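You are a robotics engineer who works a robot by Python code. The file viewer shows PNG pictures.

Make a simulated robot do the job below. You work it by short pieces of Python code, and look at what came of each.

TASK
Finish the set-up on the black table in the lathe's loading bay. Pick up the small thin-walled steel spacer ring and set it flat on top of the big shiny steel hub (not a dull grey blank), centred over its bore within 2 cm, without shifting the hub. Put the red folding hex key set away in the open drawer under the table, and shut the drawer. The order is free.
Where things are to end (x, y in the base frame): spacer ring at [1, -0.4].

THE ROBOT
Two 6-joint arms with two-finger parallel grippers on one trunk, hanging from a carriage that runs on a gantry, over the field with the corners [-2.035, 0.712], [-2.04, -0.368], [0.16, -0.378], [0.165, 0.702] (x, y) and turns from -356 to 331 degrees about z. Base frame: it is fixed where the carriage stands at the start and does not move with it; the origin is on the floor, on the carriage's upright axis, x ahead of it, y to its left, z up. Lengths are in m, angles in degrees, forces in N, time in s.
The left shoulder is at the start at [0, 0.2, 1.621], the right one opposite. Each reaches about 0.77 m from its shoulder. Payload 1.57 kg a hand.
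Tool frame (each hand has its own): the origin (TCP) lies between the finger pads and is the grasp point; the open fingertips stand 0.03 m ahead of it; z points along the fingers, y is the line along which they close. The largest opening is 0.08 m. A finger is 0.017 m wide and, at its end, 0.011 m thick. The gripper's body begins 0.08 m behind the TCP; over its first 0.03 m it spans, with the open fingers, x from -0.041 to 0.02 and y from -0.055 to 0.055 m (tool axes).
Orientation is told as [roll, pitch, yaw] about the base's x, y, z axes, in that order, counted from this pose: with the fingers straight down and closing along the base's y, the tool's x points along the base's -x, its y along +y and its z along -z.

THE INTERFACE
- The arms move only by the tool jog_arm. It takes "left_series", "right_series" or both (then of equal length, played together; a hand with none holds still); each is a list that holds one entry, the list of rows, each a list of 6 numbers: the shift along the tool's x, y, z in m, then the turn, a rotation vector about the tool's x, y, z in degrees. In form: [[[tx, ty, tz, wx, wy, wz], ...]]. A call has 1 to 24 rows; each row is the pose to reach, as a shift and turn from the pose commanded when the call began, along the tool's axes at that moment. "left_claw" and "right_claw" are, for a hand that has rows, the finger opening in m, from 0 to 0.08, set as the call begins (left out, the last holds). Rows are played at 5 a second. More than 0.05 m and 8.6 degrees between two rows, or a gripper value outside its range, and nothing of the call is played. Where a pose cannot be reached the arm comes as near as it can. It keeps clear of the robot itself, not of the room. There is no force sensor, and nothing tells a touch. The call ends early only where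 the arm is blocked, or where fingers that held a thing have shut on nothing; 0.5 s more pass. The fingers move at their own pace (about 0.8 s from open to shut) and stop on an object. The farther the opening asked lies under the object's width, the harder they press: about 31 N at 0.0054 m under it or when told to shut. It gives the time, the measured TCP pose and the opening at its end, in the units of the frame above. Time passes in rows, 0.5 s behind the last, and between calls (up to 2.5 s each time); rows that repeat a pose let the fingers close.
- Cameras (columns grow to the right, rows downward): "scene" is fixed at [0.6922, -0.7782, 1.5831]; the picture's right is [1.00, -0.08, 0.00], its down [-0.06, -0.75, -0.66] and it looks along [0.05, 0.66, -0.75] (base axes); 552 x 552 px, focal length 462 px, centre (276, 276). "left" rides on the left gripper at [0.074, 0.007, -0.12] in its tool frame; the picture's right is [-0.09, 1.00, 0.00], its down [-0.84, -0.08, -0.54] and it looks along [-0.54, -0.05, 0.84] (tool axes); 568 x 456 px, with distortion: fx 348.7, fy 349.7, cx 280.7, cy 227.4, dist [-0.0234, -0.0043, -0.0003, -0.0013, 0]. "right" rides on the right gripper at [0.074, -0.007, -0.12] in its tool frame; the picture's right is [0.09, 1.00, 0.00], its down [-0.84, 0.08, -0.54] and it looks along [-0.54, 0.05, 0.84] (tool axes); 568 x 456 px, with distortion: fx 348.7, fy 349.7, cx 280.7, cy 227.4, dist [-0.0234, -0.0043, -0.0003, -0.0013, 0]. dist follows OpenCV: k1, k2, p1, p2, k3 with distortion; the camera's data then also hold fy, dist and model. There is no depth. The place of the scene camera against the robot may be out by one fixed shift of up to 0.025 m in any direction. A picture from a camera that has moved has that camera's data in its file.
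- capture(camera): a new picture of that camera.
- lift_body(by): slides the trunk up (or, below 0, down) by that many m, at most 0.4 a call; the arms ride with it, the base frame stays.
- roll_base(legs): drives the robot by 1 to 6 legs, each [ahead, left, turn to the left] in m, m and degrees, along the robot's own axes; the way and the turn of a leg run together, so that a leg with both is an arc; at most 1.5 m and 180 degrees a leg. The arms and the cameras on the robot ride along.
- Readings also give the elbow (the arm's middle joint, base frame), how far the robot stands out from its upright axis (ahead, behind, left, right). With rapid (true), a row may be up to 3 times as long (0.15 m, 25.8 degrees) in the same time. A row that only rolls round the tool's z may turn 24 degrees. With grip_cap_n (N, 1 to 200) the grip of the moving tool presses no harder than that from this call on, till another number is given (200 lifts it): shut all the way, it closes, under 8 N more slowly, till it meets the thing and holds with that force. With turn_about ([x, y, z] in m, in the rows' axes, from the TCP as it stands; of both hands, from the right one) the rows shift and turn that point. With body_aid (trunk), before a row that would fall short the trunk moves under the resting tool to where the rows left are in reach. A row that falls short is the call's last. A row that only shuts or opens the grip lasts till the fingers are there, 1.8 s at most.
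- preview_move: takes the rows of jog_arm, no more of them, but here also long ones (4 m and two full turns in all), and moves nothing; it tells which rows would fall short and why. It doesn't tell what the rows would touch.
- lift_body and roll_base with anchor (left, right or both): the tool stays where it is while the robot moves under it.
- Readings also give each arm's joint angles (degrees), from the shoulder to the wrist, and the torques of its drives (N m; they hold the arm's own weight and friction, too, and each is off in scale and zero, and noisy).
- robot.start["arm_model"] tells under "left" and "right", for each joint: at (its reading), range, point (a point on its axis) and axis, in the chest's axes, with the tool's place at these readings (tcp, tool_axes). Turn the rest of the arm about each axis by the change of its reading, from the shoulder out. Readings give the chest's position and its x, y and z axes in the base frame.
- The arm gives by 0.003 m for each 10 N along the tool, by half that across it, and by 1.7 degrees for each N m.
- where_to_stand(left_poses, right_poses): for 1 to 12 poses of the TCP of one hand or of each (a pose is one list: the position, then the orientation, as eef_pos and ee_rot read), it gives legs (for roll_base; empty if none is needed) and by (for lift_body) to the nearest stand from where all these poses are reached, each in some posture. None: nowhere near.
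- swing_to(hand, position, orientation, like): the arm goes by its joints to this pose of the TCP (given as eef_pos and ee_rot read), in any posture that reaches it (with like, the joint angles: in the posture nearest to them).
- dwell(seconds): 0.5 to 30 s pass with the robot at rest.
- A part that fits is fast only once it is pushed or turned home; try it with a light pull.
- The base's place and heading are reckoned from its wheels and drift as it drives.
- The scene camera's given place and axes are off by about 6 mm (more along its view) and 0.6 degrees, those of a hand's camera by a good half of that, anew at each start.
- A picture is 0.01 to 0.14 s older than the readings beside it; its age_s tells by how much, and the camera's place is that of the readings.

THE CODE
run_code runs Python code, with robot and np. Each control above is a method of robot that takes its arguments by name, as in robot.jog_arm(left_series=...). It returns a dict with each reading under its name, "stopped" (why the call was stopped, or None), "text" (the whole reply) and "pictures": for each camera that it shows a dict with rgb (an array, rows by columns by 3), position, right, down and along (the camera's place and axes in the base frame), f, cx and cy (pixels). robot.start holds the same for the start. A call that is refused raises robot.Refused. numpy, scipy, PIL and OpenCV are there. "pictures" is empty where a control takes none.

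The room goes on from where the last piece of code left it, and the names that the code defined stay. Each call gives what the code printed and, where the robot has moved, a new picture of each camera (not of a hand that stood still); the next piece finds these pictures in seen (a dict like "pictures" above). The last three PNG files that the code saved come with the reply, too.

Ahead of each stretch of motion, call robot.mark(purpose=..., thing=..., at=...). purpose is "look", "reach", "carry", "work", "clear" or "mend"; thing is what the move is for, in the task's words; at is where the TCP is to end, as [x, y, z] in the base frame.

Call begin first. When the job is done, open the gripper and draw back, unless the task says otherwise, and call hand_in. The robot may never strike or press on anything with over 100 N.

Request:
begin()

```text
The code runs in /workdir/runs/start0.
time: 0.0
left_eef_pos: [0.3327, 0.0433, 1.0006]
left_ee_rot: [0.1, 0.0, -0.2]
left_width: 0.0798
left_joint angles: [-25.2, 33.6, 0.0, 21.5, -0.1, -55.0, 25.2]
left_joint torques: [0.35, 12.32, 0.1, 2.64, -0.03, -0.08, -0.01]
left_elbow: [0.1783, 0.1169, 1.3897]
right_eef_pos: [0.3604, -0.2852, 0.9993]
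right_ee_rot: [0.0, -0.1, 0.0]
right_width: 0.0799
right_joint angles: [13.5, 33.6, 0.0, 21.5, 0.0, -55.0, -13.5]
right_joint torques: [-0.16, 9.0, 0.67, 2.36, 0.05, 0.15, 0.1]
right_elbow: [0.1897, -0.2444, 1.3857]
trunk travel left (down, up): [-0.621, 0.015]
robot x, y, heading: [0.003, 0.0005, -0.2]
stands out: [0.404, 0.094, 0.284, 0.341]
chest position: [0.0012, -0.0002, 1.6224]
chest axes: [[1.0, 0.0, 0.0], [0.0, 1.0, 0.0], [0.0, 0.0, 1.0]]
at 0 s; pictures: scene, right, left
```

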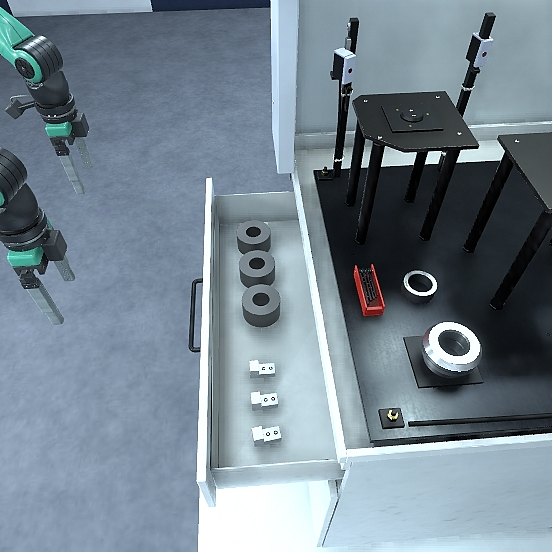

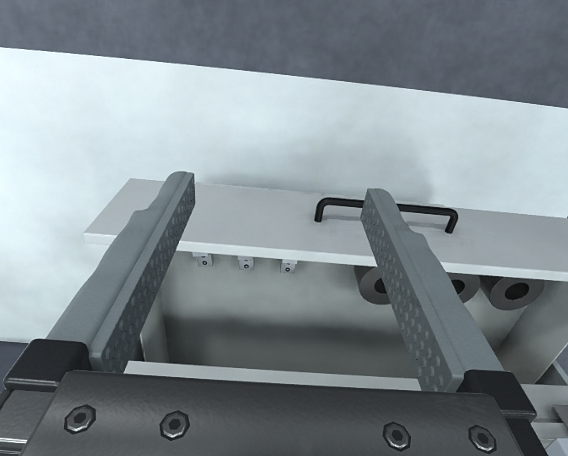

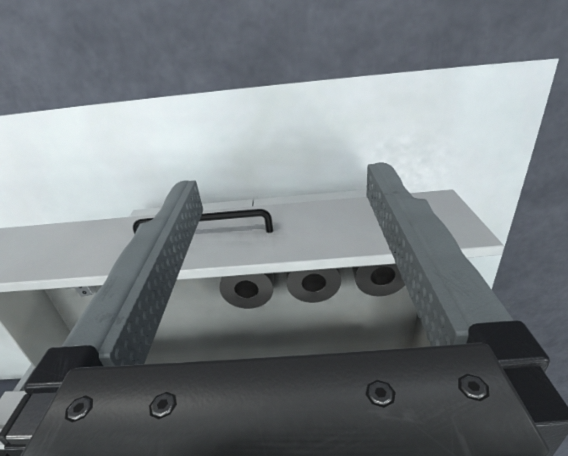

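```python
from PIL import Image
import cv2, json
S=robot.start
print(S.keys())
print(S['arm_model'])
for k,p in S['pictures'].items():
    print(k,{a:b for a,b in p.items() if a!='rgb'})
    Image.fromarray(p['rgb']).save(f's_{k}.png')
def crop(rgb,x0,y0,x1,y1,s,name):
    im=Image.fromarray(rgb[y0:y1,x0:x1]).resize(((x1-x0)*s,(y1-y0)*s),Image.BICUBIC)
    im.save(name)
sc=S['pictures']['scene']['rgb']
crop(sc,0,0,552,552,2,'a.png')
crop(sc,330,240,510,420,6,'b.png')
crop(sc,170,160,370,520,3,'c.png')
```

```text
dict_keys(['stopped', 'text', 'time', 'left_eef_pos', 'left_ee_rot', 'left_width', 'left_joint angles', 'left_joint torques', 'left_elbow', 'right_eef_pos', 'right_ee_rot', 'right_width', 'right_joint angles', 'right_joint torques', 'right_elbow', 'trunk travel left (down, up)', 'robot x, y, heading', 'stands out', 'chest position', 'chest axes', 'pictures', 'arm_model'])
{'left': {'at': [-25.25, 33.56, 0.0, 21.46, -0.1, -55.0, 25.23], 'range': [[-107.0, 107.0], [-66.0, 124.0], [0.0, 0.0], [2.0, 147.0], [-164.0, 164.0], [-55.0, 115.0], [-172.0, 172.0]], 'point': [[0.0, 0.1996, 0.0952], [0.0, 0.1996, 0.0], [0.0454, 0.1781, -0.0757], [0.1766, 0.1163, -0.2339], [0.215, 0.0982, -0.3044], [0.3335, 0.0423, -0.3961], [0.3336, 0.0424, -0.4661]], 'axis': [[0.0, 0.0, 1.0], [-0.4265, -0.9045, 0.0], [0.0, 0.0, 0.0], [-0.4265, -0.9045, 0.0], [-0.741, 0.3495, 0.5734], [-0.4275, -0.904, -0.0015], [-0.0009, -0.0012, 1.0]], 'slides': [False, False, False, False, False, False, False], 'tcp': [0.3337, 0.0426, -0.6211], 'tool_axes': [[-1.0, 0.0013, -0.0009], [0.0013, 1.0, 0.0012], [0.0009, 0.0012, -1.0]]}, 'right': {'at': [13.5, 33.55, 0.0, 21.45, 0.0, -55.0, -13.5], 'range': [[-107.0, 107.0], [-66.0, 124.0], [0.0, 0.0], [2.0, 147.0], [-164.0, 164.0], [-55.0, 115.0], [-172.0, 172.0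]], 'point': [[0.0, -0.1996, 0.0952], [0.0, -0.1996, 0.0], [0.0488, -0.2113, -0.0757], [0.1899, -0.2451, -0.2339], [0.2312, -0.2551, -0.3045], [0.3585, -0.2856, -0.3961], [0.3585, -0.2856, -0.4661]], 'axis': [[0.0, 0.0, -1.0], [-0.2334, -0.9724, 0.0], [0.0, 0.0, 0.0], [-0.2334, -0.9724, 0.0], [0.7966, -0.1912, -0.5735], [-0.2334, -0.9724, 0.0001], [0.0, -0.0001, -1.0]], 'slides': [False, False, False, False, False, False, False], 'tcp': [0.3585, -0.2856, -0.6211], 'tool_axes': [[-1.0, -0.0001, 0.0], [-0.0001, 1.0, -0.0001], [0.0, -0.0001, -1.0]]}}
scene {'position': array([ 0.6922, -0.7782,  1.5831]), 'right': array([ 0.997 , -0.0777,  0.    ]), 'down': array([-0.0584, -0.7497, -0.6592]), 'along': array([ 0.0512,  0.6572, -0.752 ]), 'f': 461.9, 'cx': 276.0, 'cy': 276.0, 'age_s': 0.021}
right {'position': array([ 0.2851, -0.2933,  1.1222]), 'right': array([-9.330e-02,  9.956e-01, -7.000e-04]), 'down': array([0.8373, 0.0788, 0.5411]), 'along': array([ 0.5388,  0.0499, -0.841 ]), 'f': 348.7, 'cx': 280.7, 'cy': 227.4, 'fy': 349.7, 'dist': array([-0.0234, -0.0043, -0.0003, -0.0013,  0.    ]), 'model': 'radial', 'age_s': 0.021}
left {'position': array([0.2606, 0.0492, 1.1198]), 'right': array([0.0918, 0.9957, 0.0032]), 'down': array([ 0.8371, -0.079 ,  0.5413]), 'along': array([ 0.5393, -0.0471, -0.8408]), 'f': 348.7, 'cx': 280.7, 'cy': 227.4, 'fy': 349.7, 'dist': array([-0.0234, -0.0043, -0.0003, -0.0013,  0.    ]), 'model': 'radial', 'age_s': 0.043}
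at 0 s; pictures: a.png, b.png, c.png
```

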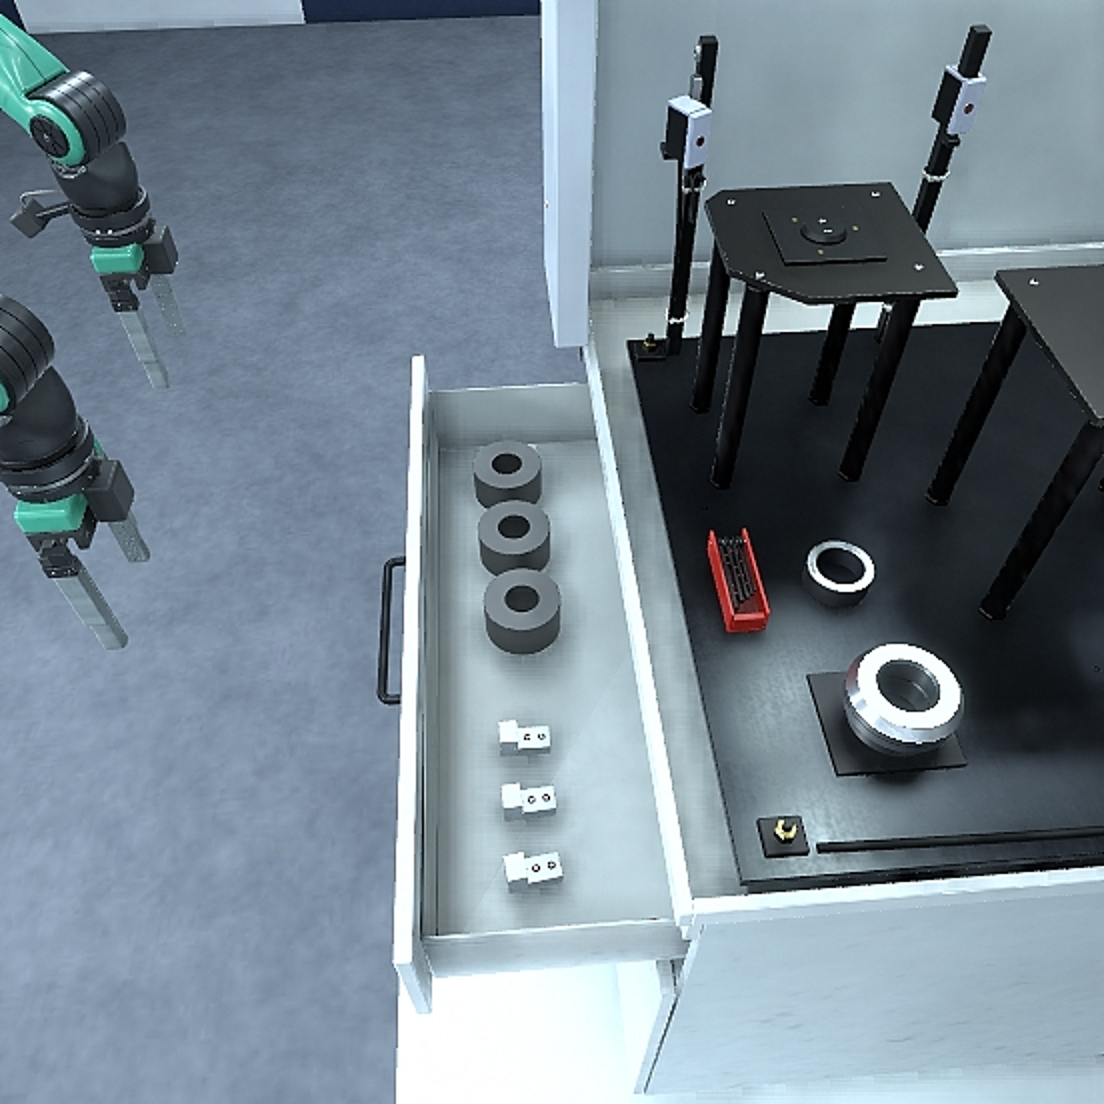

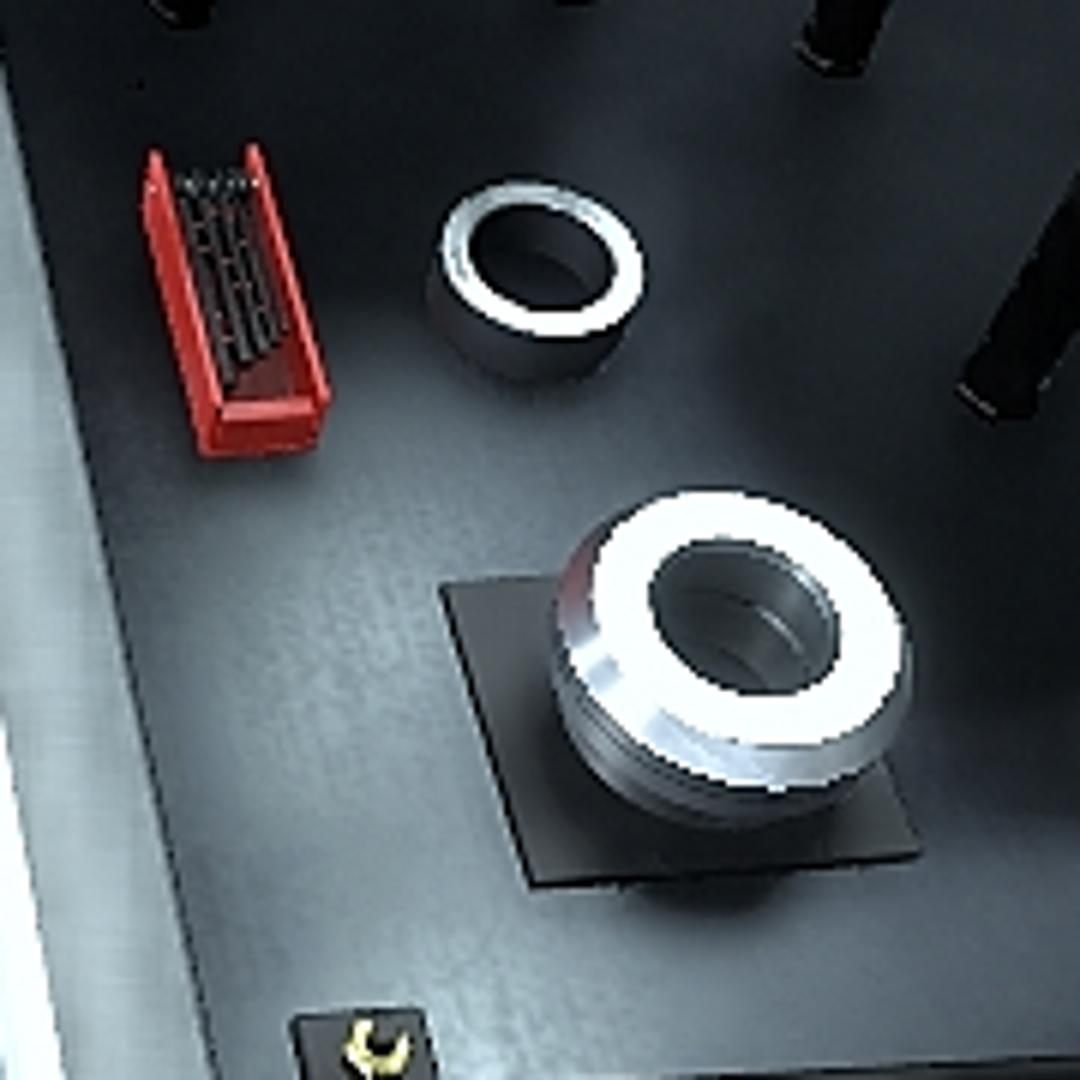

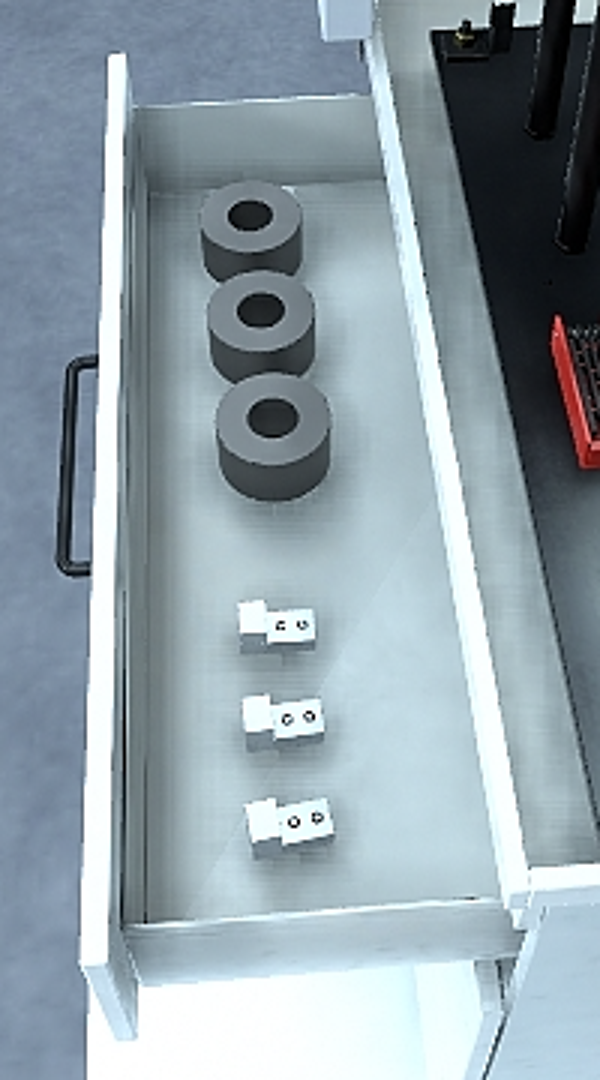

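```python
P0=S['pictures']
crop(P0['right']['rgb'],0,120,568,456,3,'a.png')
crop(P0['left']['rgb'],0,120,568,456,3,'b.png')
def ray(p,u,v):
    if 'dist' in p:
        K=np.array([[p['f'],0,p['cx']],[0,p['fy'],p['cy']],[0,0,1]])
        x,y=cv2.undistortPoints(np.array([[[u,v]]],float),K,np.array(p['dist']))[0,0]
    else:
        x,y=(u-p['cx'])/p['f'],(v-p['cy'])/p['f']
    d=p['right']*x+p['down']*y+p['along']
    return np.array(p['position'],float),d/np.linalg.norm(d)
def onz(p,u,v,z):
    o,d=ray(p,u,v); return o+d*(z-o[2])/d[2]
def tri(*obs):
    A=np.zeros((3,3));b=np.zeros(3);R=[]
    for p,u,v in obs:
        o,d=ray(p,u,v);M=np.eye(3)-np.outer(d,d);A+=M;b+=M@o;R.append((o,M))
    X=np.linalg.solve(A,b)
    return X,[float(np.linalg.norm(M@(X-o))) for o,M in R]
def proj(p,X):
    X=np.atleast_2d(X)-p['position']
    c=np.stack([X@p['right'],X@p['down'],X@p['along']],1)
    if 'dist' in p:
        K=np.array([[p['f'],0,p['cx']],[0,p['fy'],p['cy']],[0,0,1]])
        return cv2.projectPoints(c,np.zeros(3),np.zeros(3),K,np.array(p['dist']))[0][:,0]
    return c[:,:2]/c[:,2:]*p['f']+[p['cx'],p['cy']]
np.set_printoptions(precision=4,suppress=True)
```

```text
at 0 s; pictures: a.png, b.png
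```

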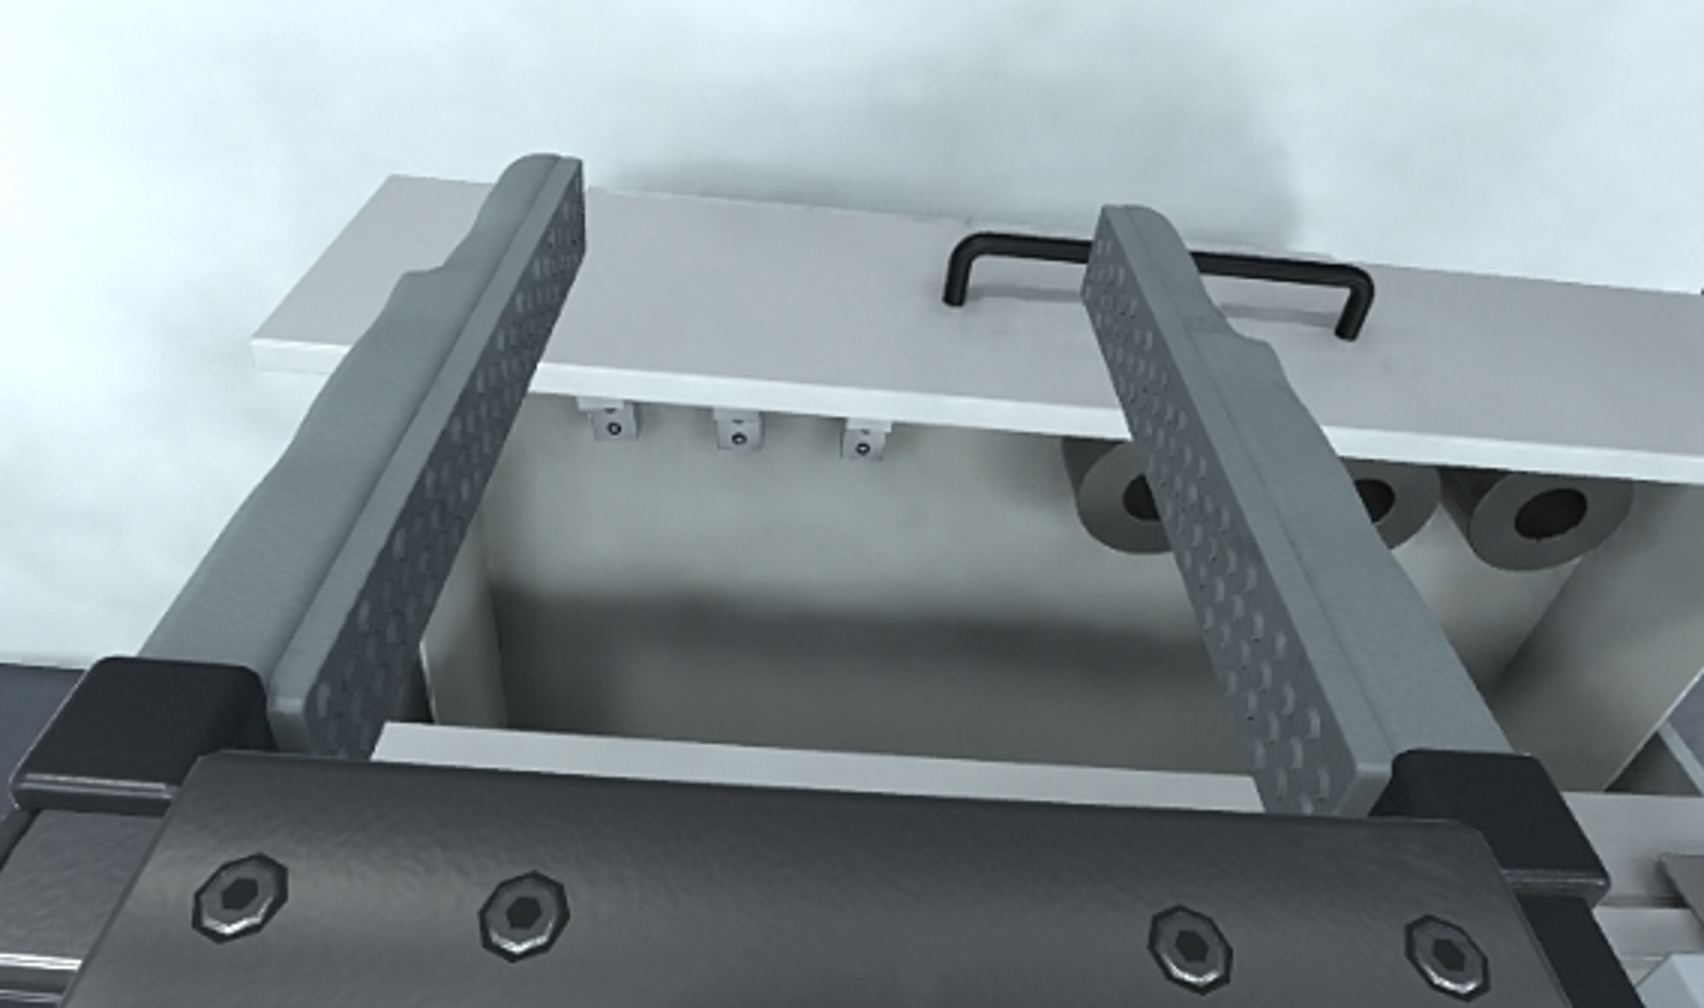

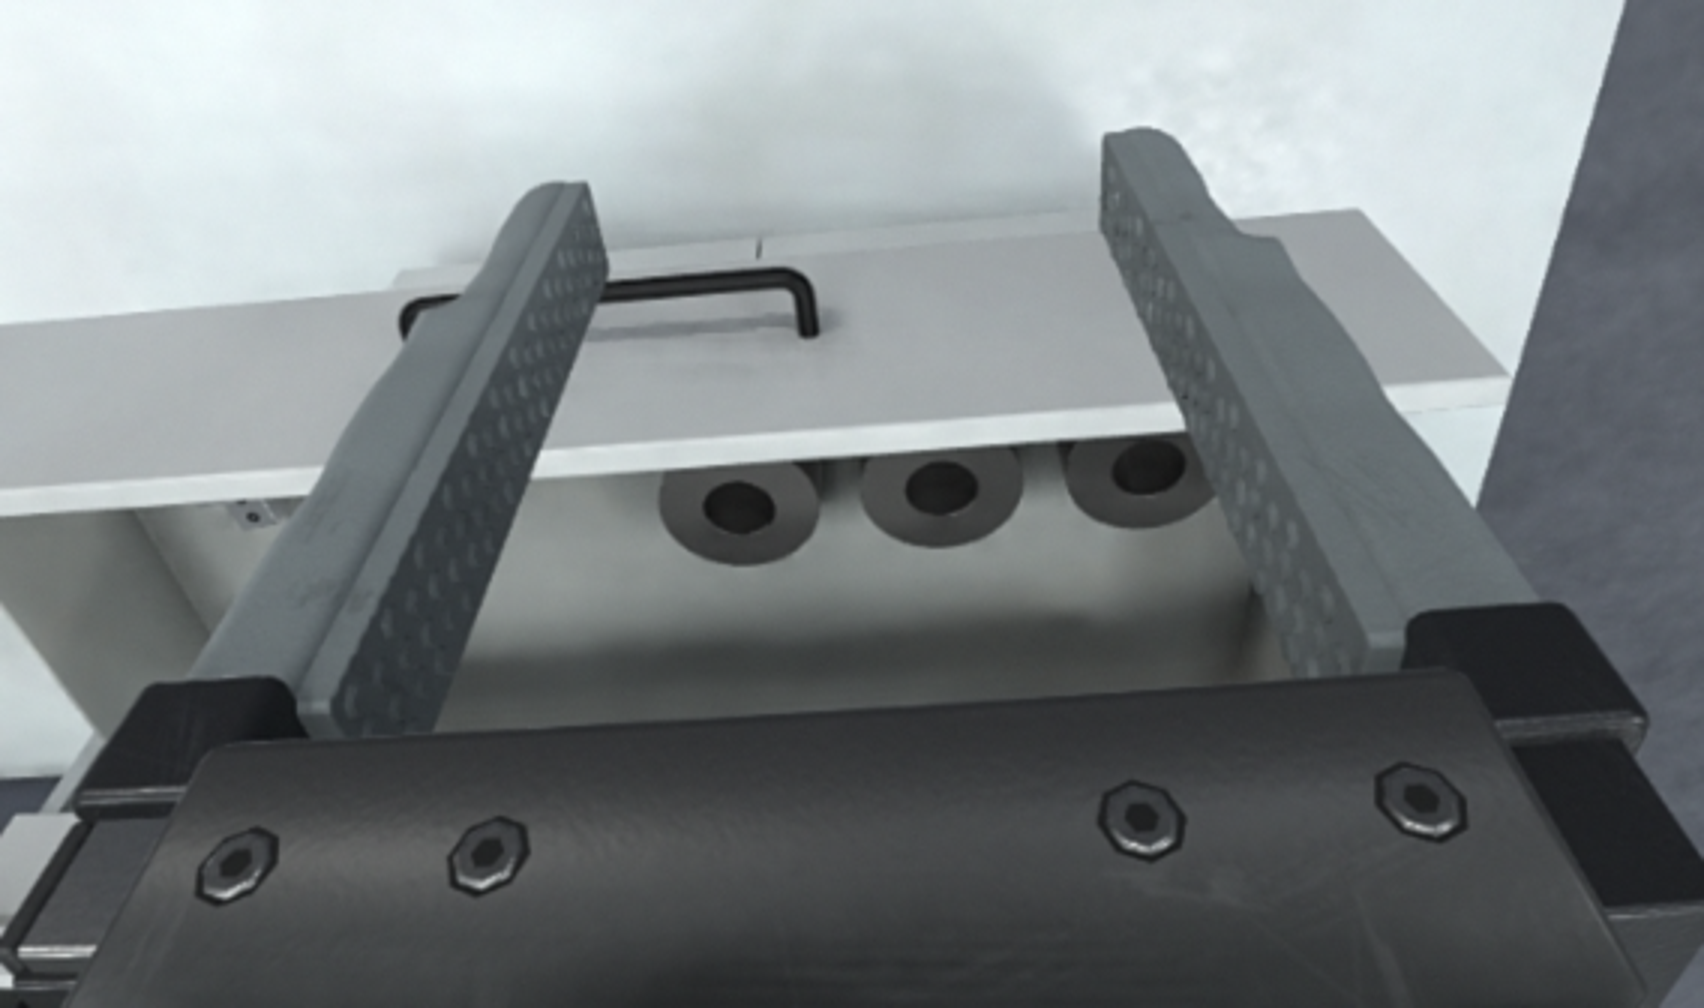

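```python
R0,L0,C0=P0['right'],P0['left'],P0['scene']
def h(x,y): return ((x+.5)/3-.5,(y+.5)/3-.5+120)
def c(x,y): return ((x+.5)/3-.5+170,(y+.5)/3-.5+160)
def a2(x,y): return ((x+.5)/2-.5,(y+.5)/2-.5)
F={'blank3':(h(1551,514),h(1148,467),c(250,215)),
'blank1':(h(1150,498),h(739,507),c(273,417)),
'handleL':(h(1346,335),h(809,333),c(104,362)),
'jaw1':(h(614,428),h(254,517),c(318,818)),
}
for k,(r,l,s) in F.items():
    X,e=tri((R0,*r),(L0,*l)); print(k,X,e,'scene proj',proj(C0,X),s, tri((R0,*r),(L0,*l),(C0,*s)))
for k,(r,s) in {'jaw2':(h(739,438),c(309,717)),'jaw3':(h(863,449),c(303,625)),'frontTopR':(h(251,339),c(82,965)),'frontBotR':(h(391,175),c(119,1040)),'handleR':(h(954,302),c(93,569))}.items():
    print(k,tri((R0,*r),(C0,*s)))
print('frontTopL',tri((L0,*h(1510,375)),(C0,*c(109,55))))
# fingertips
for hand,pts in (('left',[(157,386),(178,334)]),('right',[(117,646),(140,559)])):
    T=np.array(S[hand+'_eef_pos'])
    print(hand,proj(C0,[T+[0,-.045,-.03],T+[0,.045,-.03]]),[a2(*q) for q in pts])
```

```text
blank3 [0.6961 0.1978 0.6343] [0.0024353996474358506, 0.002435399647435822] scene proj [[251.4624 239.7078]] (253.0, 231.33333333333331) (array([0.6969, 0.2023, 0.6418]), [0.007272171251705958, 0.009834107553726724, 0.0163684490306689])
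blank1 [ 0.7143 -0.0575  0.6235] [0.0026074809414788395, 0.0026074809414787224] scene proj [[262.8962 311.1157]] (260.6666666666667, 298.66666666666663) (array([ 0.7044, -0.0525,  0.6431]), [0.012085597870778488, 0.008589971023406577, 0.017397808794305792])
handleL [0.5651 0.0045 0.6547] [0.0014298615906775062, 0.0014298615906775949] scene proj [[204.1641 288.4872]] (204.33333333333334, 280.3333333333333) (array([0.5626, 0.0075, 0.666 ]), [0.00809943590856594, 0.005930204546417815, 0.012484691145526694])
jaw1 [ 0.7249 -0.403   0.5842] [7.010828414965177e-05, 7.010828414971907e-05] scene proj [[277.5801 449.4267]] (275.6666666666667, 432.3333333333333) (array([ 0.7136, -0.3875,  0.6056]), [0.012556922167104492, 0.005466473898394542, 0.015752299613875323])
jaw2 (array([ 0.7149, -0.3099,  0.6109]), [0.013418384671907101, 0.013418384671907233])
jaw3 (array([ 0.7169, -0.231 ,  0.6098]), [0.013097081190389171, 0.013097081190389229])
frontTopR (array([ 0.5671, -0.5176,  0.748 ]), [0.012524149322649633, 0.012524149322649688])
frontBotR (array([ 0.5683, -0.5155,  0.5819]), [0.014974426725214983, 0.014974426725214922])
handleR (array([ 0.5604, -0.2046,  0.6757]), [0.009499839898449464, 0.00949983989844959])
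frontTopL (array([0.5688, 0.3369, 0.7444]), [0.012506082952258479, 0.012506082952258595])
left [[ 72.933  199.6783]
 [ 81.6128 173.3339]] [(78.25, 192.75), (88.75, 166.75)]
right [[ 47.4834 331.0822]
 [ 60.3708 287.9534]] [(58.25, 322.75), (69.75, 279.25)]
at 0 s; pictures: none, as the robot has not moved
```

```python
crop(sc,10,230,110,340,9,'a.png')
crop(sc,30,110,120,210,9,'b.png')
crop(sc,290,380,552,552,4,'c.png')
```

```text
at 0 s; pictures: a.png, b.png, c.png
```

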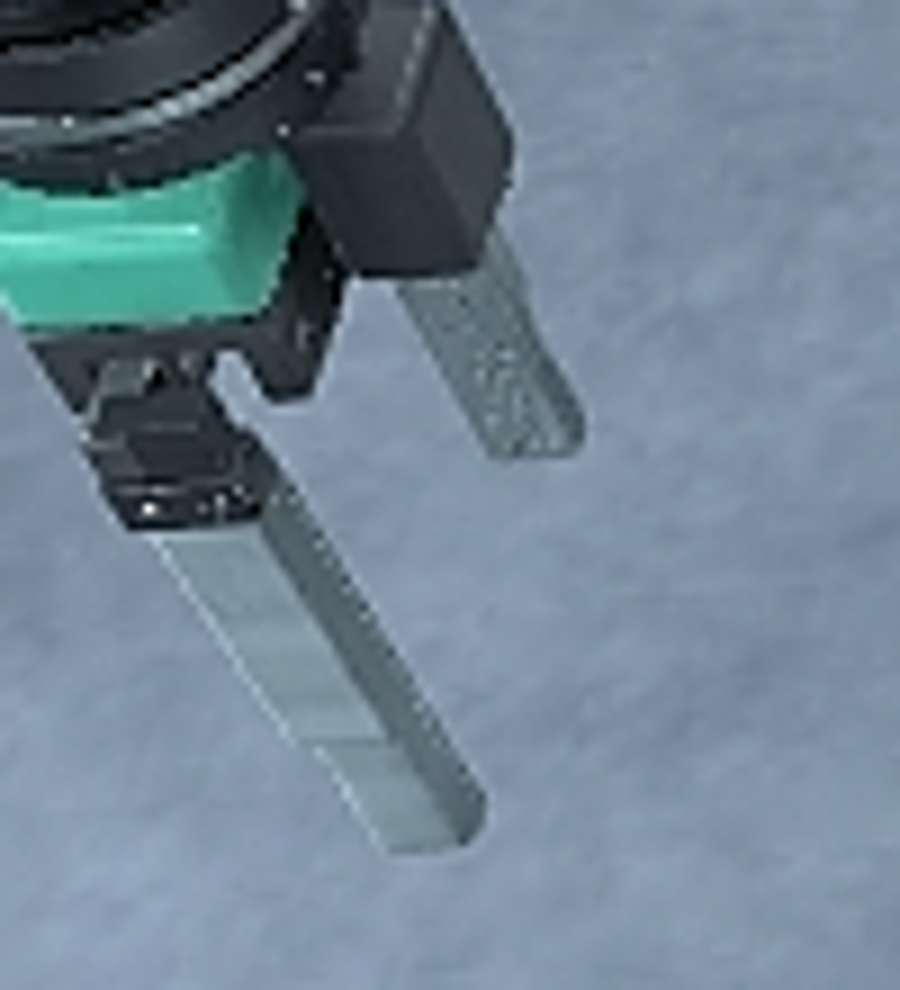

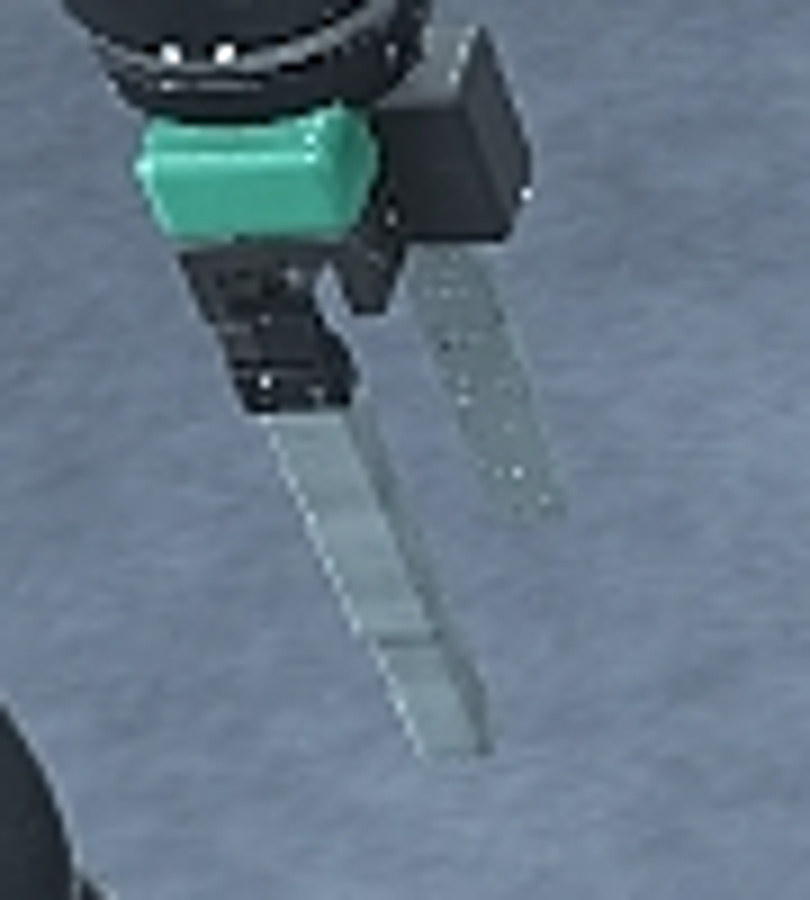

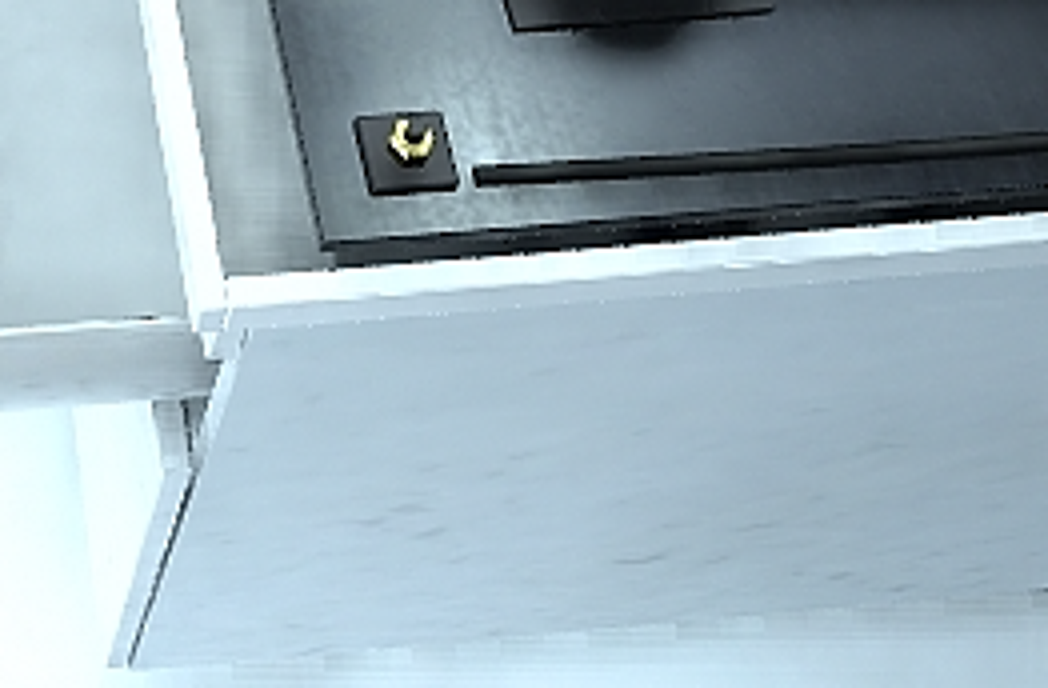

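```python
from scipy.spatial.transform import Rotation as Rot
from scipy.optimize import least_squares
R00=np.diag([-1.,1,-1])
def Rtool(rpy): return Rot.from_euler('xyz',rpy,degrees=True).as_matrix()@R00
def rpy_of(R): return Rot.from_matrix(R@R00.T).as_euler('xyz',degrees=True)
def corr(p,d):
    q=dict(p); A=np.stack([p['right'],p['down'],p['along']],1)
    A2=A@Rot.from_rotvec(d[3:6]).as_matrix()
    q['position']=p['position']+A@d[:3]; q['right'],q['down'],q['along']=A2.T
    return q
def z9(x,y,x0,y0,s=9): return ((x+.5)/s-.5+x0,(y+.5)/s-.5+y0)
TR=np.array([0.3597,-0.2856,1.0003]);TL=np.array([0.3338,0.0428,1.001])
for nm,p,T in (('r',R0,TR),('l',L0,TL)):
    print(nm,(proj(p,[T+[-.0085,-.04,-.03],T+[-.0085,.04,-.03],T+[.0085,-.04,-.03],T+[.0085,.04,-.03]])-[0,120]+.5)*3)
known=[(TR+[0,-.048,-.03],z9(427,850,10,230)),(TR+[0,.04,-.03],z9(530,458,10,230)),(TL+[0,-.048,-.03],z9(455,757,30,110)),(TL+[0,.04,-.03],z9(528,520,30,110))]
OB={'blank3':dict(r=h(1551,514),l=h(1148,467),s=c(250,215)),
'blank2':dict(l=h(941,488),s=c(261,309)),
'blank1':dict(l=h(739,507),s=c(273,417)),
'handleL':dict(r=h(1346,335),l=h(809,333)),
'jaw1':dict(r=h(614,428),l=h(254,517),s=c(318,818)),
'jaw2':dict(r=h(739,438),s=c(309,717)),'jaw3':dict(r=h(863,449),s=c(303,625)),
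'frontTopR':dict(r=h(251,339),s=c(82,965)),'frontBotR':dict(r=h(391,175),s=c(119,1040)),
'frontTopL':dict(l=h(1510,375),s=c(109,55))}
cams=dict(r=R0,l=L0,s=C0);names=list(OB)
X0=[tri(*[(cams[k],*uv) for k,uv in OB[n].items()])[0] for n in names]
def res(x):
    cc={k:corr(cams[k],x[6*i:6*i+6]) for i,k in enumerate('rls')};r=[]
    X=x[18:].reshape(-1,3)
    for n,Xi in zip(names,X):
        for k,uv in OB[n].items(): r+=list((proj(cc[k],Xi)[0]-uv)/.7)
    for Xi,uv in known: r+=list((proj(cc['s'],Xi)[0]-uv)/1.2)
    for i,(st,sr) in enumerate([(.003,.3),(.003,.3),(.015,.45)]):
        r+=list(x[6*i:6*i+3]/st)+list(np.degrees(x[6*i+3:6*i+6])/sr)
    D=dict(zip(names,X))
    r+=[(D['blank3'][2]-D['blank1'][2])/.001,(D['blank2'][2]-D['blank1'][2])/.001,(D['jaw1'][2]-D['jaw3'][2])/.001,(D['frontTopR'][2]-D['frontTopL'][2])/.001]
    return np.array(r)
sol=least_squares(res,np.r_[np.zeros(18),np.ravel(X0)])
x=sol.x;print(sol.cost)
for i in range(3): print(x[6*i:6*i+3],np.degrees(x[6*i+3:6*i+6]))
for n,X in zip(names,x[18:].reshape(-1,3)): print(n,X)
dS=x[12:18];dR=x[:6];dL=x[6:12];C1=corr(C0,dS);print(C1['position']-C0['position'])
def b6(x,y): return z9(x,y,330,240,6)
for z in (.76,.8,.82,.84,.86,.88,.9,.92):
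    print(z,'hub',onz(C1,*b6(746,617),z),'ring',onz(C1,*b6(543,257),z),'key',onz(C1,*b6(237,280),z),'plate',onz(C1,*b6(530,885),z),onz(C1,*b6(918,852),z),onz(C1,*b6(442,585),z))
```

```text
r [[ 596.6489  133.2981]
 [1104.3167  177.8964]
 [ 600.078   230.7072]
 [1081.3896  270.6688]]
l [[ 581.0604  176.8964]
 [1099.7536  131.8964]
 [ 604.5209  271.7468]
 [1095.6433  231.1756]]
6.227830007951369
[ 0.0012 -0.0006  0.0015] [ 0.0215  0.1823 -0.2358]
[-0.0009  0.0003 -0.0031] [-0.0915 -0.2544  0.1548]
[-0.011   0.0053 -0.0067] [-0.7463 -0.1142  0.1929]
blank3 [0.6871 0.1917 0.6437]
blank2 [0.6912 0.067  0.6437]
blank1 [ 0.6948 -0.0576  0.6437]
handleL [0.5593 0.0018 0.6627]
jaw1 [ 0.7077 -0.3944  0.6043]
jaw2 [ 0.7066 -0.3165  0.6054]
jaw3 [ 0.7081 -0.2377  0.6045]
frontTopR [ 0.5606 -0.5249  0.7426]
frontBotR [ 0.5616 -0.5243  0.5734]
frontTopL [0.5603 0.3231 0.7428]
[-0.0116 -0.0075  0.0015]
0.76 hub [ 1.0889 -0.2958  0.76  ] ring [ 1.0642 -0.1305  0.76  ] key [ 0.9442 -0.1321  0.76  ] plate [ 0.9858 -0.3895  0.76  ] [ 1.1153 -0.3882  0.76  ] [ 0.987  -0.2743  0.76  ]
0.8 hub [ 1.0691 -0.3196  0.8   ] ring [ 1.0456 -0.1623  0.8   ] key [ 0.9314 -0.1638  0.8   ] plate [ 0.971  -0.4087  0.8   ] [ 1.0942 -0.4075  0.8   ] [ 0.9721 -0.2991  0.8   ]
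0.82 hub [ 1.0592 -0.3315  0.82  ] ring [ 1.0363 -0.1782  0.82  ] key [ 0.925  -0.1797  0.82  ] plate [ 0.9636 -0.4184  0.82  ] [ 1.0837 -0.4171  0.82  ] [ 0.9647 -0.3115  0.82  ]
0.84 hub [ 1.0493 -0.3434  0.84  ] ring [ 1.027  -0.1941  0.84  ] key [ 0.9186 -0.1956  0.84  ] plate [ 0.9562 -0.428   0.84  ] [ 1.0731 -0.4268  0.84  ] [ 0.9572 -0.3239  0.84  ]
0.86 hub [ 1.0393 -0.3552  0.86  ] ring [ 1.0177 -0.21    0.86  ] key [ 0.9122 -0.2114  0.86  ] plate [ 0.9488 -0.4376  0.86  ] [ 1.0626 -0.4364  0.86  ] [ 0.9498 -0.3363  0.86  ]
0.88 hub [ 1.0294 -0.3671  0.88  ] ring [ 1.0084 -0.2259  0.88  ] key [ 0.9058 -0.2273  0.88  ] plate [ 0.9414 -0.4472  0.88  ] [ 1.052  -0.4461  0.88  ] [ 0.9424 -0.3487  0.88  ]
0.9 hub [ 1.0195 -0.379   0.9   ] ring [ 0.9991 -0.2418  0.9   ] key [ 0.8994 -0.2431  0.9   ] plate [ 0.934  -0.4568  0.9   ] [ 1.0415 -0.4557  0.9   ] [ 0.9349 -0.3612  0.9   ]
0.92 hub [ 1.0096 -0.3909  0.92  ] ring [ 0.9898 -0.2576  0.92  ] key [ 0.8931 -0.259   0.92  ] plate [ 0.9266 -0.4664  0.92  ] [ 1.031  -0.4654  0.92  ] [ 0.9275 -0.3736  0.92  ]
at 0 s; pictures: none, as the robot has not moved
```

```python
AM=S['arm_model']
def fk(q,hand='right',allp=False):
    m=AM[hand];R=np.eye(3);t=np.zeros(3);pts=[]
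    for i in range(7):
        ax=np.array(m['axis'][i],float);p=np.array(m['point'][i]);pts.append(R@p+t)
        if np.linalg.norm(ax)<.5: continue
        Ri=Rot.from_rotvec(ax/np.linalg.norm(ax)*np.radians(q[i]-m['at'][i])).as_matrix()
        t=t+R@(p-Ri@p);R=R@Ri
    out=(R@np.array(m['tcp'])+t,R@np.array(m['tool_axes']).T)
    return out+(np.array(pts),) if allp else out
def Rz(a): return Rot.from_euler('z',a,degrees=True).as_matrix()
def Ry(a): return Rot.from_euler('y',a,degrees=True).as_matrix()
def Rx(a): return Rot.from_euler('x',a,degrees=True).as_matrix()
idx=[0,1,3,4,5,6]
def ik(p,R,cp,hd,q0,hand='right'):
    Rc=Rz(hd);pl=Rc.T@(np.array(p)-cp);Rl=Rc.T@R;rg=np.array(AM[hand]['range'])[idx];rg[2,0]=15
    def f(x):
        q=np.zeros(7);q[idx]=x;a,b=fk(q,hand)
        return np.r_[a-pl,.2*Rot.from_matrix(b@Rl.T).as_rotvec()]
    s=least_squares(f,np.clip(np.array(q0,float)[idx],rg[:,0]+.1,rg[:,1]-.1),bounds=(rg[:,0],rg[:,1]),x_scale=50,gtol=1e-12)
    q=np.zeros(7);q[idx]=s.x
    return q,np.linalg.norm(s.fun)
for n,uv in dict(l1=(720,483),l2=(850,474),l3=(700,406),l4=(820,399),m1=(992,611),m2=(937,498),tabNR=(741,883),tabNL=(627,341)).items(): print(n,onz(C1,*a2(*uv),.87))
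for z in (1.08,1.12,1.16): print(z,[onz(C1,*a2(*uv),z) for uv in [(760,275),(919,267),(957,293),(810,300),(1033,282),(1095,418)]])
for z in (.8,.84,.87): print(z,[onz(C1,*a2(*uv),z) for uv in [(679,916),(693,900),(557,345),(587,345)]])
for n,uv in dict(a=(153,150),b=(255,145),c=(330,400),d=(210,412)).items(): print(n,onz(C1,*b6(*uv),.897))
print(robot.where_to_stand(right_poses=[[.9,-.243,.905,0,0,90]])['text'])
print(robot.where_to_stand(right_poses=[[1.0,-.243,.9,0,-35,0],[1.0,-.4,.97,0,-35,0]])['text'])
```

```text
l1 [ 0.9152 -0.0933  0.87  ]
l2 [ 1.0597 -0.0914  0.87  ]
l3 [0.9168 0.0342 0.87  ]
l4 [1.0605 0.0348 0.87  ]
m1 [ 1.142  -0.2859  0.87  ]
m2 [ 1.1417 -0.1347  0.87  ]
tabNR [ 0.8457 -0.5266  0.87  ]
tabNL [0.8477 0.1653 0.87  ]
1.08 [array([ 0.94  , -0.0217,  1.08  ]), array([ 1.097 , -0.0212,  1.08  ]), array([ 1.118 , -0.0669,  1.08  ]), array([ 0.9773, -0.0663,  1.08  ]), array([ 1.1966, -0.0553,  1.08  ]), array([ 1.1662, -0.2484,  1.08  ])]
1.12 [array([ 0.9194, -0.0822,  1.12  ]), array([ 1.064 , -0.0818,  1.12  ]), array([ 1.0833, -0.1239,  1.12  ]), array([ 0.9537, -0.1233,  1.12  ]), array([ 1.1557, -0.1132,  1.12  ]), array([ 1.1277, -0.291 ,  1.12  ])]
1.16 [array([ 0.8989, -0.1428,  1.16  ]), array([ 1.031 , -0.1424,  1.16  ]), array([ 1.0486, -0.1808,  1.16  ]), array([ 0.9302, -0.1804,  1.16  ]), array([ 1.1148, -0.1711,  1.16  ]), array([ 1.0892, -0.3336,  1.16  ])]
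0.8 [array([ 0.8044, -0.5245,  0.8   ]), array([ 0.8184, -0.5123,  0.8   ]), array([0.7665, 0.2576, 0.8   ]), array([0.8078, 0.2542, 0.8   ])]
0.84 [array([ 0.7981, -0.5378,  0.84  ]), array([ 0.8114, -0.5262,  0.84  ]), array([0.7621, 0.2044, 0.84  ]), array([0.8013, 0.2011, 0.84  ])]
0.87 [array([ 0.7934, -0.5478,  0.87  ]), array([ 0.8061, -0.5367,  0.87  ]), array([0.7589, 0.1645, 0.87  ]), array([0.7965, 0.1614, 0.87  ])]
a [ 0.8842 -0.1834  0.897 ]
b [ 0.9185 -0.1839  0.897 ]
c [ 0.919  -0.2902  0.897 ]
d [ 0.8812 -0.2917  0.897 ]
legs: None
by: None
legs: None
by: None
at 0 s; pictures: scene
```

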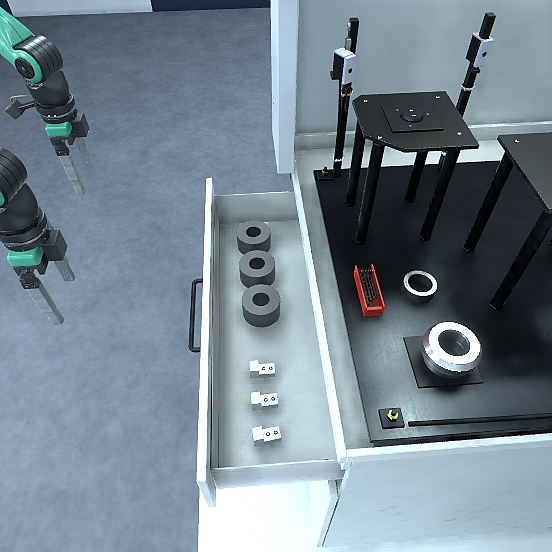

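```python
def ws(ps,hand='right'):
    r=robot.where_to_stand(**{hand+'_poses':[[float(v) for v in list(p)+list(rpy_of(R))] for p,R in ps]});return r['legs'],r['by']
for th in (40,45,50,60,75):
    R=Ry(-th)@R00
    print('ring',th,ws([([1,-.24,.9],R)]),ws([([1,-.4,.97],R)]),ws([([1,-.24,.9],R)],'left'))
for th in (5,10,15,20,25,30,40):
    for yw in (90,-90):
        R=Ry(-th)@Rz(yw)@R00
        print('key',th,yw,ws([([.9,-.24,.905],R)]))
```

```text
ring 40 (None, None) (None, None) (None, None)
ring 45 (None, None) (None, None) (None, None)
ring 50 ([[0.1605, -0.224, 0.0], [0.0, 0.0, 90.0]], -0.4) ([[0.1598, -0.37, 0.0], [0.0, 0.0, 90.0]], -0.3) ([[0.1612, -0.074, 0.0], [0.0, 0.0, -90.0]], -0.6)
ring 60 ([[0.1612, -0.074, 0.0], [0.0, 0.0, 60.0]], -0.5) ([[0.1608, -0.149, 0.0], [0.0, 0.0, 60.0]], -0.5) ([[0.1612, -0.074, 0.0], [0.0, 0.0, -90.0]], -0.6)
ring 75 ([[0.1608, -0.149, 0.0], [0.0, 0.0, 60.0]], -0.6) ([[0.1598, -0.37, 0.0], [0.0, 0.0, 90.0]], -0.5) ([[0.1601, -0.299, 0.0], [0.0, 0.0, -60.0]], -0.6)
key 5 90 (None, None)
key 5 -90 (None, None)
key 10 90 (None, None)
key 10 -90 (None, None)
key 15 90 (None, None)
key 15 -90 (None, None)
key 20 90 (None, None)
key 20 -90 (None, None)
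key 25 90 (None, None)
key 25 -90 (None, None)
key 30 90 (None, None)
key 30 -90 (None, None)
key 40 90 ([[0.1615, 0.001, 0.0], [0.0, 0.0, 60.0]], -0.3)
key 40 -90 ([[0.1619, 0.076, 0.0], [0.0, 0.0, 60.0]], -0.5)
at 0 s; pictures: scene
```

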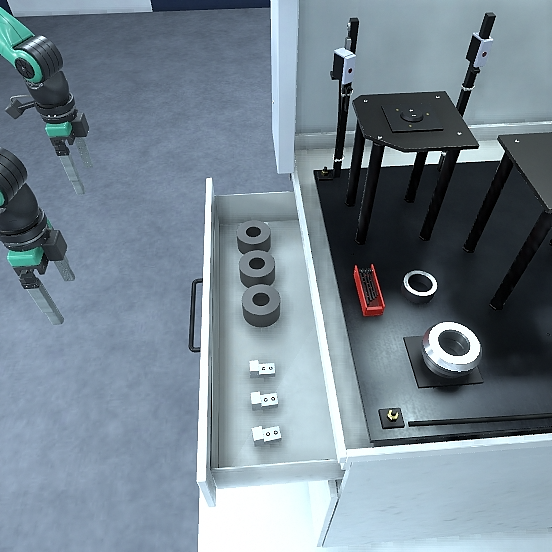

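```python
def row(p0,Ra,p,R): return [float(v) for v in np.r_[Ra.T@(np.array(p)-p0),Rot.from_matrix(Ra.T@R).as_rotvec(degrees=True)]]
p0=np.array([.3597,-.2856,1.0003]);Ra=R00.copy();sh=np.array([0.001,-.1996,1.6215])
for lab,rel,R in [('ring40',(.65,0,-.25),Ry(-40)@R00),('ring45',(.66,0,-.2),Ry(-45)@R00),('key22',(.55,0,-.40),Ry(-22)@Rz(90)@R00),('key25',(.55,0,-.40),Ry(-25)@Rz(90)@R00),('key10flip',(.545,0,-.24),Rx(16)@Ry(-10)@Rz(90)@R00),('key10flip-',(.545,0,-.24),Rx(-16)@Ry(-10)@Rz(90)@R00),('key4flip',(.545,0,-.24),Rx(18)@Ry(-4)@Rz(90)@R00)]:
    r=robot.preview_move(right_series=[[row(p0,Ra,sh+rel,R)]]);print(lab,r['text'],'\n')
```

```text
ring40 right hand would fall short: row 1 (row 1: joint 5 at its end (1 is at the shoulder); short by 0.477 m and 40.0 degrees; no clear posture reaches the last pose from here; it does with the tool turned by [-8.0, -11.0, -7.0] degrees about the base axes; with body_aid the robot looks for a place from which the rows are in reach) 

ring45 right hand would fall short: row 1 (row 1: joint 5 at its end (1 is at the shoulder); short by 0.523 m and 45.0 degrees; no clear posture reaches the last pose from here; it does with the tool turned by [-7.0, -11.0, -7.0] degrees about the base axes; with body_aid the robot looks for a place from which the rows are in reach) 

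key22 right hand would fall short: row 1 (row 1: joint 5 at its end (1 is at the shoulder); short by 0.301 m and 91.0 degrees; no clear posture reaches the last pose from here; it does with the tool turned by [0.0, -30.0, 0.0] degrees about the base axes; with body_aid the robot looks for a place from which the rows are in reach) 

key25 right hand would fall short: row 1 (row 1: joint 5 at its end (1 is at the shoulder); short by 0.302 m and 91.0 degrees; no clear posture reaches the last pose from here; it does with the tool turned by [-14.0, 0.0, -6.0] degrees about the base axes; with body_aid the robot looks for a place from which the rows are in reach) 

key10flip right hand would fall short: row 1 (row 1: joint 5 at its end (1 is at the shoulder); short by 0.431 m and 90.0 degrees; another posture of the arm reaches the last pose; with body_aid the robot looks for a place from which the rows are in reach) 

key10flip- right hand would fall short: row 1 (row 1: joint 5 at its end (1 is at the shoulder); short by 0.43 m and 92.0 degrees; another posture of the arm reaches the last pose; with body_aid the robot looks for a place from which the rows are in reach) 

key4flip right hand would fall short: row 1 (row 1: joint 5 at its end (1 is at the shoulder); short by 0.431 m and 91.0 degrees; another posture of the arm reaches the last pose; with body_aid the robot looks for a place from which the rows are in reach)
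at 0 s; pictures: scene
```

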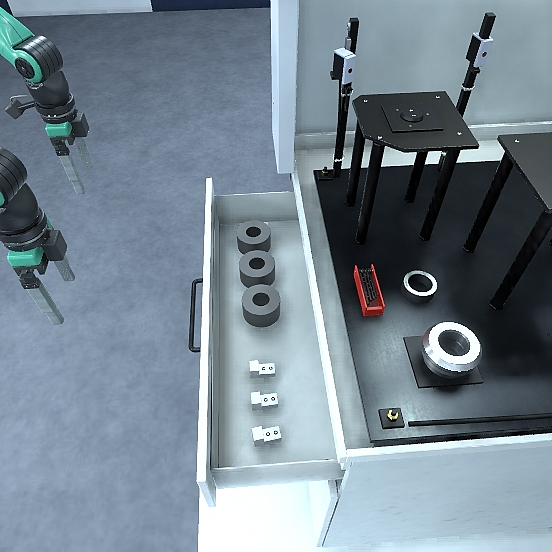

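```python
def Rg(psi,th,roll=0): return Rz(psi)@Rx(roll)@Ry(-th)@Rz(180)@R00
hd=84;cp=np.array([.16,-.33,1.15])
print(Rg(90,25,-5)[:,2])
for sg in (1,-1):
    print(ik([1,-.24,.895],Rg(30,42),cp,hd,[84,60,0,50,sg*150,80,0]))
q=None
for lab,p,R,z in [('hi',[.92,-.285,1.2],Rg(32,42),1.6215),('hi2',[.92,-.285,1.2],Rg(32,42),1.35),('pre',[.92,-.285,1.0],Rg(32,42),1.15),('ring',[.99,-.245,.9],Rg(32,42),1.15),('up',[.99,-.26,.98],Rg(32,42),1.15),('hubup',[.99,-.405,1.0],Rg(22,42),1.15),('hub',[.99,-.405,.965],Rg(22,42),1.15),('prekey',[.895,-.27,.97],Rg(90,25,-8),1.15),('key',[.9,-.245,.905],Rg(90,25,-5),1.15),('keyup',[.9,-.245,.94],Rg(90,25,-5),1.15)]:
    best=min([ik(p,R,np.array([.16,-.33,z]),hd,[84,60,0,50,sg*150,80,0]) for sg in (1,-1)],key=lambda t:t[1]);print(lab,best)
    if lab=='hi': qh=best[0]
q0=np.array(S['right_joint angles'])
for t in np.linspace(0,1,9):
    a,b=fk(q0+(qh-q0)*t);print(Rz(hd)@a+[.16,-.33,1.6215],Rz(hd)@b[:,2])
```

```text
[ 0.079   0.4226 -0.9029]
(array([ 67.8841,  59.1116,   0.    ,  46.0437, 164.    ,  64.2498,
        -3.3256]), np.float64(0.08479700016348085))
(array([  80.0126,   59.455 ,    0.    ,   47.6896, -161.7001,   69.1818,
        -26.6283]), np.float64(1.0157538105969515e-15))
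hi (array([  85.8327,   34.132 ,    0.    ,   58.5674, -154.1375,   58.6624,
        -40.6192]), np.float64(6.711638610999322e-15))
hi2 (array([  85.8324,   54.232 ,    0.    ,   88.5933, -157.3256,  104.8588,
        -20.3572]), np.float64(3.783189493068361e-16))
pre (array([  85.8324,   54.232 ,    0.    ,   88.5933, -157.3256,  104.8588,
        -20.3572]), np.float64(2.486482254616405e-16))
ring (array([  81.032 ,   57.3022,    0.    ,   53.6154, -160.2204,   73.679 ,
        -28.177 ]), np.float64(1.3987549165073021e-14))
up (array([  82.7355,   64.4016,    0.    ,   58.0489, -159.9215,   85.042 ,
        -25.6409]), np.float64(6.321143651590995e-16))
hubup (array([  96.6604,   66.8018,    0.    ,   57.7507, -157.6178,   88.1858,
        -27.9346]), np.float64(1.7249419833050428e-14))
hub (array([  96.6605,   62.8308,    0.    ,   57.7388, -157.5208,   84.504 ,
        -29.4568]), np.float64(6.48647335543439e-15))
prekey (array([  85.6017,   68.4272,    0.    ,   55.1652, -152.2772,  113.6729,
        -79.8335]), np.float64(8.728447793855527e-12))
key (array([  82.8193,   66.5876,    0.    ,   43.1263, -154.4203,  102.836 ,
        -82.6268]), np.float64(5.978208742207637e-16))
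keyup (array([  82.8194,   69.8096,    0.    ,   44.5019, -153.8865,  106.9744,
        -80.5535]), np.float64(6.2629556886577e-15))
[ 0.4818 -0.0025  1.0009] [ 0.0007  0.0016 -1.    ]
[0.6206 0.0297 1.0352] [ 0.3539  0.1993 -0.9138]
[0.7384 0.04   1.0991] [ 0.6214  0.3502 -0.7009]
[0.823  0.0319 1.1716] [ 0.7589  0.4674 -0.4535]
[0.8745 0.0101 1.2305] [ 0.7771  0.5684 -0.2702]
[ 0.9029 -0.0253  1.2601] [ 0.7291  0.6482 -0.2197]
[ 0.9194 -0.0809  1.2571] [ 0.6722  0.6691 -0.3169]
[ 0.9276 -0.1663  1.231 ] [ 0.6284  0.5798 -0.5186]
[ 0.92  -0.285  1.2  ] [ 0.5675  0.3546 -0.7431]
at 0 s; pictures: none, as the robot has not moved
```

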